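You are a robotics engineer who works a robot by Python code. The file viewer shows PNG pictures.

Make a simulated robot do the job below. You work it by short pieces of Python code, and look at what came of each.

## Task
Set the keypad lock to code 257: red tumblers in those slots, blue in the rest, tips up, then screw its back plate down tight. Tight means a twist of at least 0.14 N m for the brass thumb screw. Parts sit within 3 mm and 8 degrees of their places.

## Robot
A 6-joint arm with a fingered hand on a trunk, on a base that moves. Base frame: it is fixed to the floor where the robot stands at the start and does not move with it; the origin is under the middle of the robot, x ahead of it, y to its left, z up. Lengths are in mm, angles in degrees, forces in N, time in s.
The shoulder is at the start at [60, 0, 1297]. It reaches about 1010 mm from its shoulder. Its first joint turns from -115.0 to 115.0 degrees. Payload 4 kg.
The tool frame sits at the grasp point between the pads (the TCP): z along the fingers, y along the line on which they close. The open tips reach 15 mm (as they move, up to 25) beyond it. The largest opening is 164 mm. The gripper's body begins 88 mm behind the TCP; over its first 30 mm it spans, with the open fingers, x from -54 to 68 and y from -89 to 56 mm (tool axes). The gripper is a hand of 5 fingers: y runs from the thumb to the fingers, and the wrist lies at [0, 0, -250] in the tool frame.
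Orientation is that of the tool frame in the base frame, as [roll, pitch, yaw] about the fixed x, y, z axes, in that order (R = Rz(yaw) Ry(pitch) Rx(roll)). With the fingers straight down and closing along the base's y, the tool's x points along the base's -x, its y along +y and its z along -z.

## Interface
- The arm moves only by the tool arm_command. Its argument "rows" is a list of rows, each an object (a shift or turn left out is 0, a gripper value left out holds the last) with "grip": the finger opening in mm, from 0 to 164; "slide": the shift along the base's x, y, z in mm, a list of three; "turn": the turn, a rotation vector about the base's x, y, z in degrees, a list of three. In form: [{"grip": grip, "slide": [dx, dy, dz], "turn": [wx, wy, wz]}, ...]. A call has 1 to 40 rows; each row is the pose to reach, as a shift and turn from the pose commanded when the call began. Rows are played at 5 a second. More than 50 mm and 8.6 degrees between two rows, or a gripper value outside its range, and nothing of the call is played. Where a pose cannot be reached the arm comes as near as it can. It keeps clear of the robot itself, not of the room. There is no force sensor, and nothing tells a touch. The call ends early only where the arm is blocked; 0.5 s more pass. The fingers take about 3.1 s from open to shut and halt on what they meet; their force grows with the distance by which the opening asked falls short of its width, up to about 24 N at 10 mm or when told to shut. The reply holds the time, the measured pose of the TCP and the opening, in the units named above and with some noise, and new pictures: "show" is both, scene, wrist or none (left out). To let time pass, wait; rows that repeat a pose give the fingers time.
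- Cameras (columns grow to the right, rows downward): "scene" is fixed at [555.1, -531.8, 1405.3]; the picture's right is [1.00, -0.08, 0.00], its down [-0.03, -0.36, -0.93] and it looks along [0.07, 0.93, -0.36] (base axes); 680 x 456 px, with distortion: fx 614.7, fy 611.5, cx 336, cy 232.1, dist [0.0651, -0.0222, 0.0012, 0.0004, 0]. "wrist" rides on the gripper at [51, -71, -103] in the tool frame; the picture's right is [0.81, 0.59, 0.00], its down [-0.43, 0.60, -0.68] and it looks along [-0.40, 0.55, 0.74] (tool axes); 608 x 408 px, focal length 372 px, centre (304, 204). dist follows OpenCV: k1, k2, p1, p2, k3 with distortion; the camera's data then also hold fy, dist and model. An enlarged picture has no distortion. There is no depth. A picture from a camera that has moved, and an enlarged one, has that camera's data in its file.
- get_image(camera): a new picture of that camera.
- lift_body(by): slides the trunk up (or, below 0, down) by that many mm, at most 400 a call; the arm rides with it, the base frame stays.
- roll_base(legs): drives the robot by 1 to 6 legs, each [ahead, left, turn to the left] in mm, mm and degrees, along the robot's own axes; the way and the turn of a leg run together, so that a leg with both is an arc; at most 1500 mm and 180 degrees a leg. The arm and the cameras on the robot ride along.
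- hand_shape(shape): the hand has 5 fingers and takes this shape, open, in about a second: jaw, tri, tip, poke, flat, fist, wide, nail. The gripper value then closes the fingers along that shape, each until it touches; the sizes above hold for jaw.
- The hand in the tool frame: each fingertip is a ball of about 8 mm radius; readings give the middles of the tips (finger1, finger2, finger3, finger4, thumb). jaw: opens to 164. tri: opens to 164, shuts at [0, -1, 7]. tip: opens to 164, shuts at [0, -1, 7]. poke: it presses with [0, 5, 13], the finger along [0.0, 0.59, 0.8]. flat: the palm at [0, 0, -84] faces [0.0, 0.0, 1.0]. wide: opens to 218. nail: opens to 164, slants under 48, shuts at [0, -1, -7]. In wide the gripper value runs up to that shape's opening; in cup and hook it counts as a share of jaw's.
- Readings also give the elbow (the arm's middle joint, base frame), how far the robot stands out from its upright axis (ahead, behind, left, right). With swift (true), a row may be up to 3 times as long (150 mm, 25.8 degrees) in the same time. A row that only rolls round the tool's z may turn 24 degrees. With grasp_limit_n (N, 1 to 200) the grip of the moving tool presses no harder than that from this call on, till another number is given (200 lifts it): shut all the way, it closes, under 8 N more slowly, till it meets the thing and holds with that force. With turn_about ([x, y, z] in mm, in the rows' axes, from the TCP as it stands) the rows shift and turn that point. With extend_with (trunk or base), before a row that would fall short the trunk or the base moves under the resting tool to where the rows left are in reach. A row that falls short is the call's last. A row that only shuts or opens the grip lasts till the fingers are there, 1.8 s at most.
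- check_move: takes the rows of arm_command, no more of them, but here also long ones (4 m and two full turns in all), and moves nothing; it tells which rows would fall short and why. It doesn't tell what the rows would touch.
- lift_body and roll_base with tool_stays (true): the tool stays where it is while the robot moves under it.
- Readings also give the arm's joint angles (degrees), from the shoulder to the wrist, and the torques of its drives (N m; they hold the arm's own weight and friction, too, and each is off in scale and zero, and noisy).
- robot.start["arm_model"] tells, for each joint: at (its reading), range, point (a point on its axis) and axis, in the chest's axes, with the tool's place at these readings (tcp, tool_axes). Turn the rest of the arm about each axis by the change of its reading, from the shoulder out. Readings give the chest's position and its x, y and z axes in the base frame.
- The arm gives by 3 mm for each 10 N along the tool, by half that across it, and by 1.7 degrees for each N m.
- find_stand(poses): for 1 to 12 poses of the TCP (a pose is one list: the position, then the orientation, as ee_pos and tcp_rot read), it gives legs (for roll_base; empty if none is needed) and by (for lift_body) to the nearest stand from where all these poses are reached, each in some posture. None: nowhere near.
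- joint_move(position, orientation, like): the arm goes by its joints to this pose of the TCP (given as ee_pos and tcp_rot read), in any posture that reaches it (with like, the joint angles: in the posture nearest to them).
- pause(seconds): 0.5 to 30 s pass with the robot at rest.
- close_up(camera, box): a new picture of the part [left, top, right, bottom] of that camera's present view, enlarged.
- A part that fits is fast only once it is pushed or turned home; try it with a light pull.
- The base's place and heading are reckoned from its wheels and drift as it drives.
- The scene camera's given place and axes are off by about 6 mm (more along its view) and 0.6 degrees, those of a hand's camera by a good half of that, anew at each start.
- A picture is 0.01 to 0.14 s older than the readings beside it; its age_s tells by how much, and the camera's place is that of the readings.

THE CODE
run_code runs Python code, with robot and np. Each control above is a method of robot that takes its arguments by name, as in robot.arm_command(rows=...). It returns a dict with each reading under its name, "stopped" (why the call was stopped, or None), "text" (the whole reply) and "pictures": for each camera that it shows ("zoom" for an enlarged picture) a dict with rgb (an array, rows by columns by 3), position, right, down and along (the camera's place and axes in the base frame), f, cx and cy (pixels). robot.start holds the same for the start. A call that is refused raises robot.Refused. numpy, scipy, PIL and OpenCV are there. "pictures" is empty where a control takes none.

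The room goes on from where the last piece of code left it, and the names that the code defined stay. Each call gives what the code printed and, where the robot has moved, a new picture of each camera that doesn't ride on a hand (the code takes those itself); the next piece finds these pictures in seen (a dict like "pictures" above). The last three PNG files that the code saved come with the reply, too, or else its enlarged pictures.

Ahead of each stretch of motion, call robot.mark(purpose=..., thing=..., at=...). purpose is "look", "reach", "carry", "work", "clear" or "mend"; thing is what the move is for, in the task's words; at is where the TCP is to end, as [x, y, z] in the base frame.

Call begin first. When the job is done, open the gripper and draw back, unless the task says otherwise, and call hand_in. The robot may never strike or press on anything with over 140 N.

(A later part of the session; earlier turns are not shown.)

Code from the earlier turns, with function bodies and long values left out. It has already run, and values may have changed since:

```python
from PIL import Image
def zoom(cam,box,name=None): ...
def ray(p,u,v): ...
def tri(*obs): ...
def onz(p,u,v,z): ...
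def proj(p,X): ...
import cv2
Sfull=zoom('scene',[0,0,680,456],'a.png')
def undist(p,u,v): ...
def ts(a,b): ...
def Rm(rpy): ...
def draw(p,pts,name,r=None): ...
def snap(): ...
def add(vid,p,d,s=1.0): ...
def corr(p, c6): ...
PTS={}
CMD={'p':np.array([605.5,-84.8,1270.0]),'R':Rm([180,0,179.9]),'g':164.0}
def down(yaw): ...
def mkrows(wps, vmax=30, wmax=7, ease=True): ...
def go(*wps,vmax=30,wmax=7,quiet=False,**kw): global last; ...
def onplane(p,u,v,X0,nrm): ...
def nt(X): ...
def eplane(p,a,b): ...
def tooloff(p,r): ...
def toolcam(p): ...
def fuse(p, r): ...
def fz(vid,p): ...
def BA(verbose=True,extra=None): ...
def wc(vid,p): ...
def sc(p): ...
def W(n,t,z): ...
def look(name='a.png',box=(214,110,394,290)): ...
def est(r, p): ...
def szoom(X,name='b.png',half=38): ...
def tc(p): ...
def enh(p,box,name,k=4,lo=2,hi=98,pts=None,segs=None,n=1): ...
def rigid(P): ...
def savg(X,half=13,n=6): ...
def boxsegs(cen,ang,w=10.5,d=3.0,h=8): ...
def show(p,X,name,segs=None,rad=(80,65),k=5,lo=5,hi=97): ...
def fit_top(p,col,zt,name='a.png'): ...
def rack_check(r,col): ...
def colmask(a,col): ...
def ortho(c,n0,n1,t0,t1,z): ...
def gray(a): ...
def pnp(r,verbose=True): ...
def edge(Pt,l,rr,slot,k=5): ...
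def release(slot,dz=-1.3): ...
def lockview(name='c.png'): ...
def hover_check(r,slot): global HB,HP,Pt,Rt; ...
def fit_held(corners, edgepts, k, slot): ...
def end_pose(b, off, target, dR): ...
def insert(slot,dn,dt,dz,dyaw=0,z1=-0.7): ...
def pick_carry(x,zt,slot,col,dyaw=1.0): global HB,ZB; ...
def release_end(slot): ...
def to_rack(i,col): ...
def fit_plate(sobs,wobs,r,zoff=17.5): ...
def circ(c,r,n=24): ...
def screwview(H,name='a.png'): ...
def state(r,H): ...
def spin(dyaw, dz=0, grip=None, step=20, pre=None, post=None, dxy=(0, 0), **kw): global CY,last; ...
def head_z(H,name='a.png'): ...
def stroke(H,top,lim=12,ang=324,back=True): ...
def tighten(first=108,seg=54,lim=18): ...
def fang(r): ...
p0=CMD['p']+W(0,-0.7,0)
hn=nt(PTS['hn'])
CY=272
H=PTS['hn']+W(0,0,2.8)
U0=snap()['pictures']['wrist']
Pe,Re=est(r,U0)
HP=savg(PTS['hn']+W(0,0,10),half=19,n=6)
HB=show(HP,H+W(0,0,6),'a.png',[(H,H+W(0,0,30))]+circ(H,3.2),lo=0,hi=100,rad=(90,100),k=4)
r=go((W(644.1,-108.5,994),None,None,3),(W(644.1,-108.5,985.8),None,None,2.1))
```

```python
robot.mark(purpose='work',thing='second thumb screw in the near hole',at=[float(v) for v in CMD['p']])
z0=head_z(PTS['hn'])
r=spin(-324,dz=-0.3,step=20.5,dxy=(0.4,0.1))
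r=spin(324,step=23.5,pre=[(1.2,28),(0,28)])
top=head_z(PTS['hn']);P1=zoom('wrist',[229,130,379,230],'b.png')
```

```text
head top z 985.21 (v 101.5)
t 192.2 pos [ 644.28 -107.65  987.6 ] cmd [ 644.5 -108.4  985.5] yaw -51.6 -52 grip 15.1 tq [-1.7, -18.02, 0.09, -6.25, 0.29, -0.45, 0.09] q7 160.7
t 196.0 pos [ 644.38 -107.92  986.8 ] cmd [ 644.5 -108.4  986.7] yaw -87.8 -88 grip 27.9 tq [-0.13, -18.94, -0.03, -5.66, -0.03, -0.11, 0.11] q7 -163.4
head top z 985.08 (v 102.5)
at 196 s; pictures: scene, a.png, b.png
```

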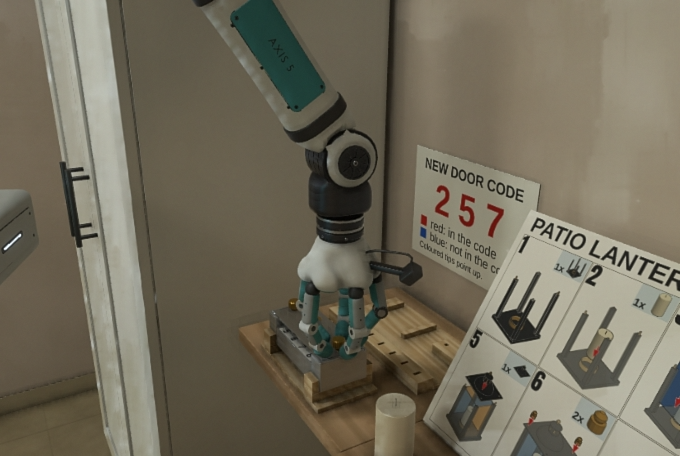

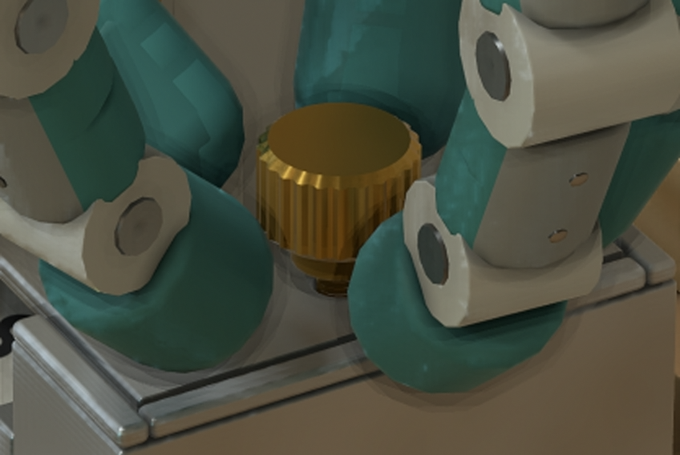

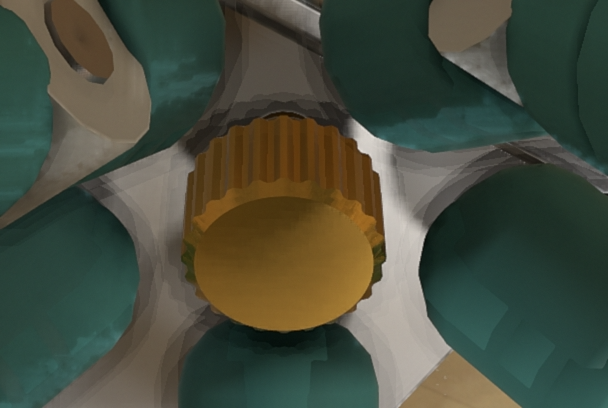

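```python
top0=top
top=stroke(PTS['hn'],top)
n=0
while top<top0-0.45 and top>982.4 and n<4:
    top0=top;top=stroke(PTS['hn'],top);n+=1
```

```text
t 200.6 pos [ 642.99 -109.05  986.3 ] cmd [ 644.5  -108.4   986.66] yaw -51.9 -52 grip 13.8 tq [0.08, -20.87, 0.16, -7.46, -0.18, -0.65, 0.07] q7 161.5
t 204.9 pos [ 644.51 -108.85  987.5 ] cmd [ 644.5  -108.4   986.66] yaw -87.7 -88 grip 28.1 tq [0.43, -18.55, 0.08, -6.04, -0.09, -0.06, 0.09] q7 -162.9
head top z 984.31 (v 108.5)
t 209.3 pos [ 643.87 -107.36  985.7 ] cmd [ 644.5  -108.4   985.94] yaw -52.0 -52 grip 12.7 tq [-0.83, -19.82, -0.03, -7.06, 0.09, -0.54, -0.01] q7 161.1
t 213.7 pos [ 646.25 -107.67  985.9 ] cmd [ 644.5  -108.4   985.94] yaw -87.4 -88 grip 28.3 tq [-0.19, -19.31, 0.04, -6.04, -0.17, -0.11, 0.06] q7 -162.9
head top z 983.54 (v 114.5)
t 218.0 pos [ 644.87 -107.81  984.3 ] cmd [ 644.5  -108.4   985.22] yaw -52.1 -52 grip 10.7 tq [2.35, -20.96, -0.1, -7.02, -0.75, -0.35, 0.08] q7 161.4
t 222.4 pos [ 643.93 -107.71  985.8 ] cmd [ 644.5  -108.4   985.22] yaw -87.8 -88 grip 29.8 tq [0.43, -18.64, -0.11, -6.07, -0.13, 0.04, 0.08] q7 -162.6
head top z 982.90 (v 119.5)
t 226.8 pos [ 643.22 -109.04  984.8 ] cmd [ 644.5 -108.4  984.5] yaw -52.1 -52 grip 14.9 tq [0.91, -20.64, -0.03, -7.02, -0.18, -0.24, 0.08] q7 161.4
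t 231.1 pos [ 644.6 -110.1  984.4] cmd [ 644.5 -108.4  984.5] yaw -87.7 -88 grip 29.0 tq [0.19, -19.32, -0.08, -5.64, -0.07, -0.1, 0.11] q7 -162.7
head top z 982.13 (v 125.5)
at 231 s; pictures: scene, b.png, a.png
```

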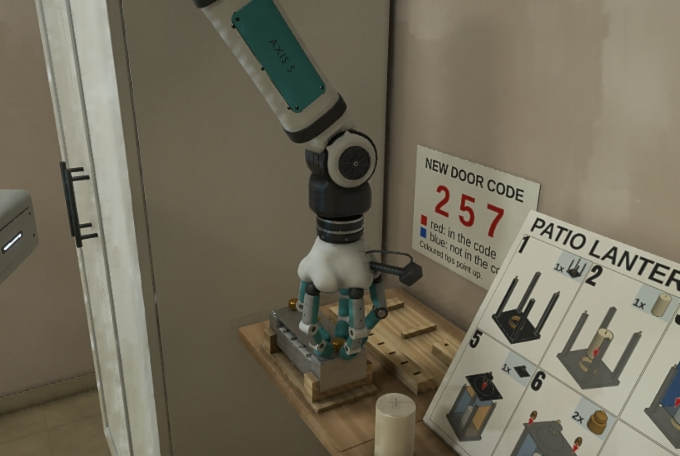

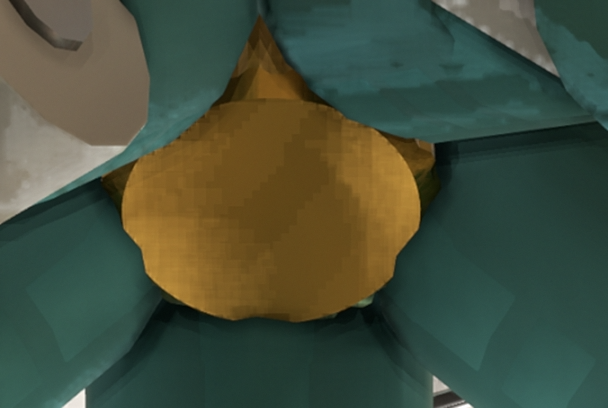

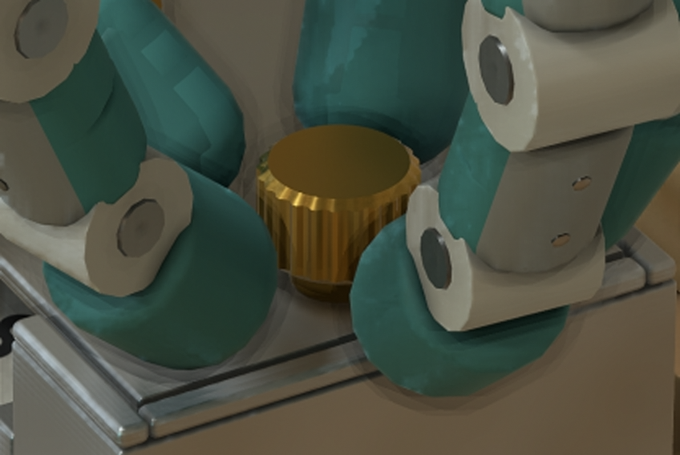

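```python
r=spin(-234,dz=-0.4,grip=0,step=21.5,pre=[(0,0)],grasp_limit_n=20)
while CY>-51 and r['joint torques'][-1]<0.36:
    r=spin(-45,step=15)
print(fang(r));state(r,PTS['hn'])
```

```text
t 234.6 pos [ 641.78 -108.83  984.8 ] cmd [ 644.5 -108.4  984.1] yaw 38.1 38 grip 12.7 tq [-1.65, -20.2, 0.06, -6.35, 0.36, -0.16, 0.16] q7 71.3
t 235.6 pos [ 643.01 -106.09  984.6 ] cmd [ 644.5 -108.4  984.1] yaw -6.8 -7 grip 12.7 tq [-0.82, -20.06, -0.07, -7.75, 0.26, -0.51, 0.27] q7 116.4
t 236.9 pos [ 643.78 -108.52  984.6 ] cmd [ 644.5 -108.4  984.1] yaw -51.6 -52 grip 12.6 tq [0.9, -20.82, -0.07, -8.22, -0.01, -0.69, 0.33] q7 161.2
[-5.11 -4.26 -2.96 -1.64 -2.66]
est [ 644.18 -108.12  984.33] cmd [ 644.5 -108.4  984.1] [[13.0, -5.3, 6.8], [10.0, 10.9, 6.8], [-6.8, 11.5, 5.6], [-12.7, -4.0, 4.8], [0.1, -13.4, 6.5]] [0.9, -20.82, -0.07, -8.22, -0.01, -0.69, 0.33] [179.8, -0.2, -51.6]
at 237 s; pictures: scene, a.png, b.png
```

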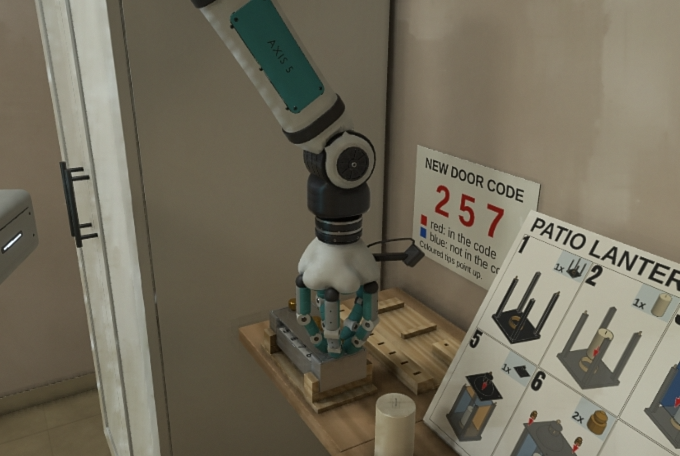

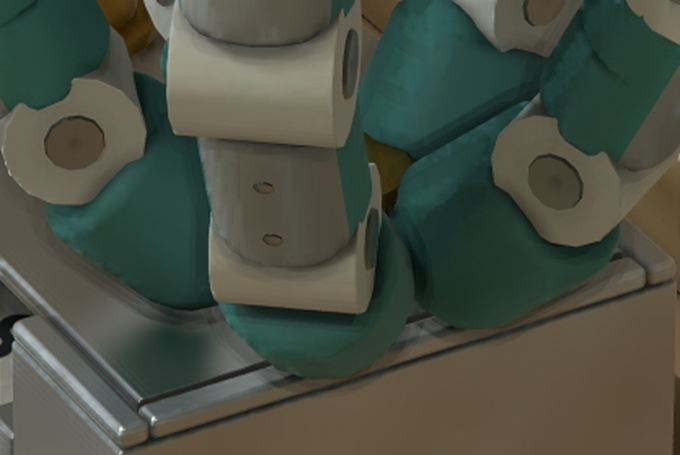

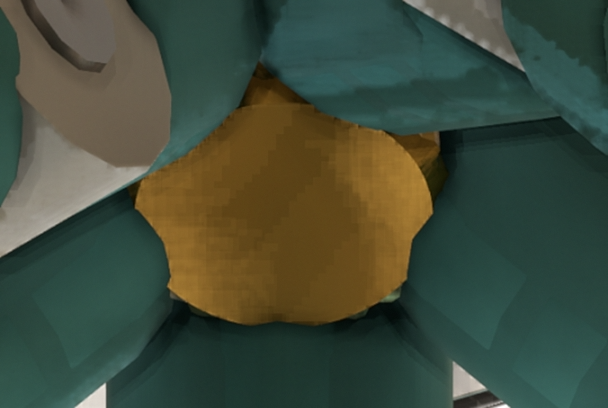

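```python
r=spin(-7,step=7)
q=robot.pause(seconds=0.5);print(q['joint torques'],q['tcp_rot'])
```

```text
t 237.4 pos [ 643.88 -108.79  984.6 ] cmd [ 644.5 -108.4  984.1] yaw -58.6 -59 grip 12.5 tq [2.11, -20.7, -0.06, -6.44, -0.19, 0.03, 0.39] q7 167.5
[2.07, -20.35, -0.09, -6.51, -0.13, 0.13, 0.31] [180.0, 0.0, -58.6]
at 238 s; pictures: scene
```

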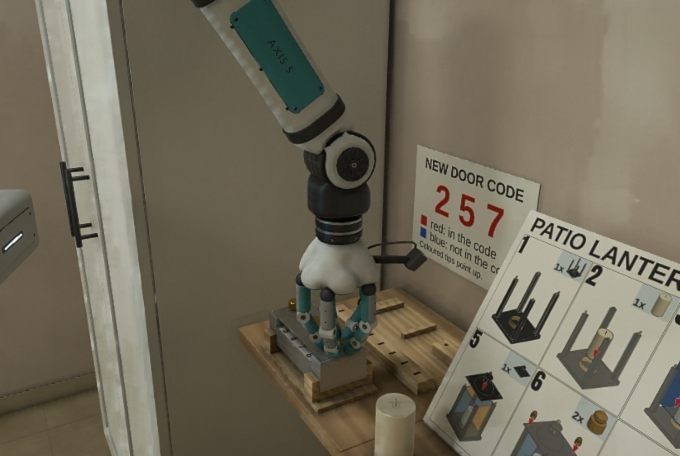

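```python
p0=CMD['p'].copy()
robot.mark(purpose='clear',thing='keypad lock',at=[float(v) for v in W(585,-100,1150)])
r=go((p0+W(0,0,0.6),None,30),(None,None,30),(p0+W(0,0,28),None,34,14),(W(585,-100,1150),down(-40),80,28))
lockview('a.png');Fz=zoom('scene',[235,270,495,445],'b.png')
print(head_z(PTS['hf'],'c.png'),head_z(PTS['hn'],'c.png'))
c=sc(Sfull);cur=zoom('scene',[0,0,680,456])
d=np.abs(cv2.GaussianBlur(cur['rgb'],(0,0),1).astype(int)-cv2.GaussianBlur(Sfull['rgb'],(0,0),1).astype(int)).sum(2)
Image.fromarray(np.clip(d*3,0,255).astype(np.uint8)).save('c.png')
```

```text
t 241.2 pos [575.6, 149.0, 1150.1] err [ 1.37 -0.95  0.1 ] rot err [-0.14 -0.01 -0.  ] grip 70.6
head top z 981.52 (v 146.5)
head top z 981.87 (v 127.5)
981.5242372709577 981.8690152793583
at 241 s; pictures: scene, a.png, b.png, c.png
```

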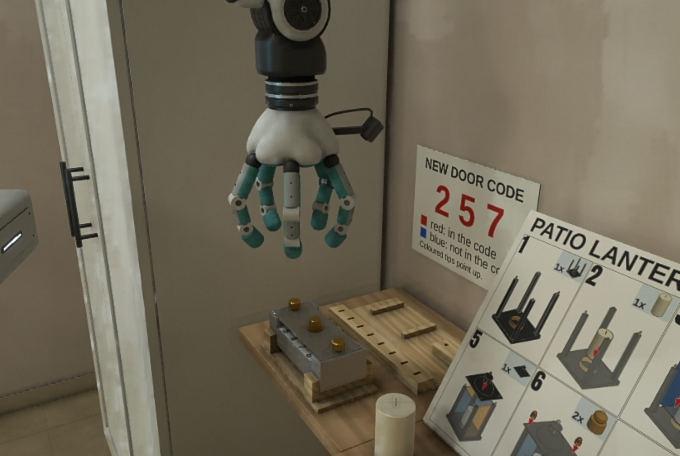

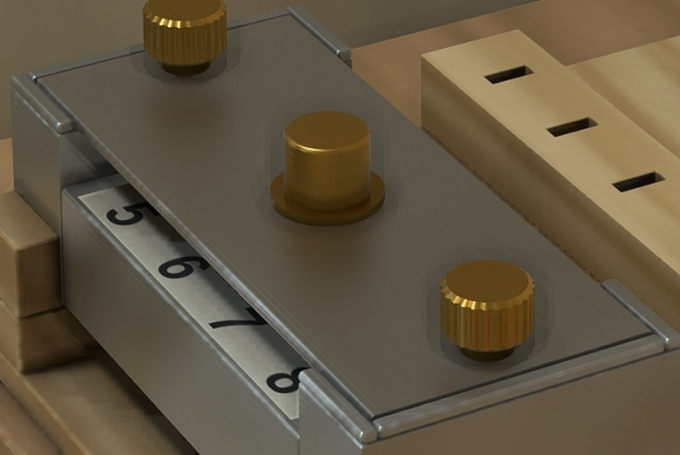

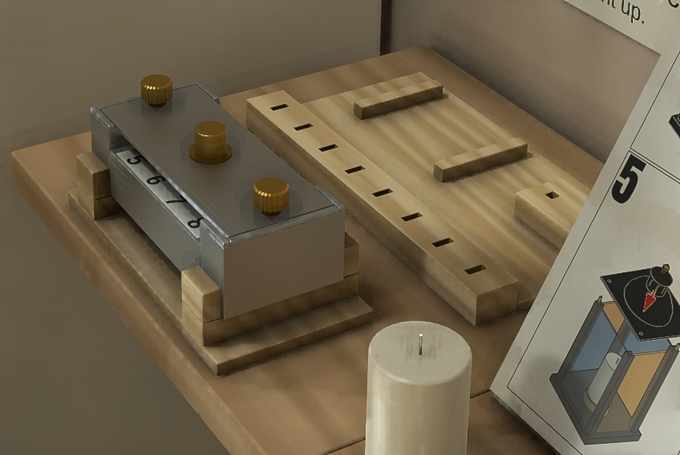

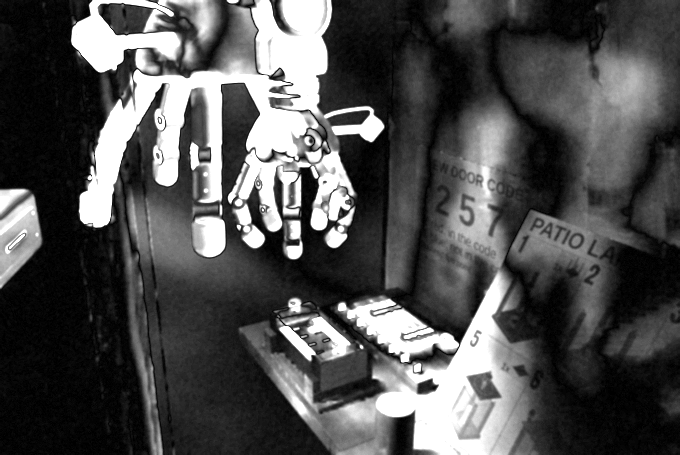

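```python
for n,nm in (('hf','a.png'),('hn','b.png')):
    Hh=PTS[n]+W(0,0,2.8);p=savg(Hh+W(0,0,6),half=19,n=4)
    show(p,Hh+W(0,0,5),nm,circ(Hh,5.65)[12:],lo=0,hi=100,rad=(100,90),k=3)
```

```text
at 241 s; pictures: a.png, b.png
```

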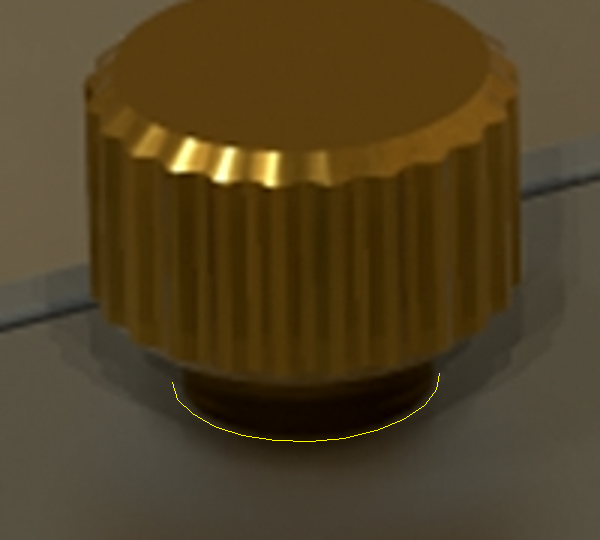

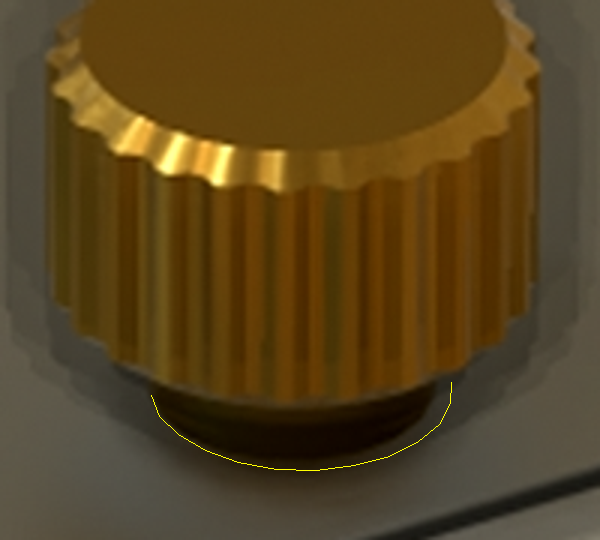

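Request:
hand_in()

```text
Handed in.
```

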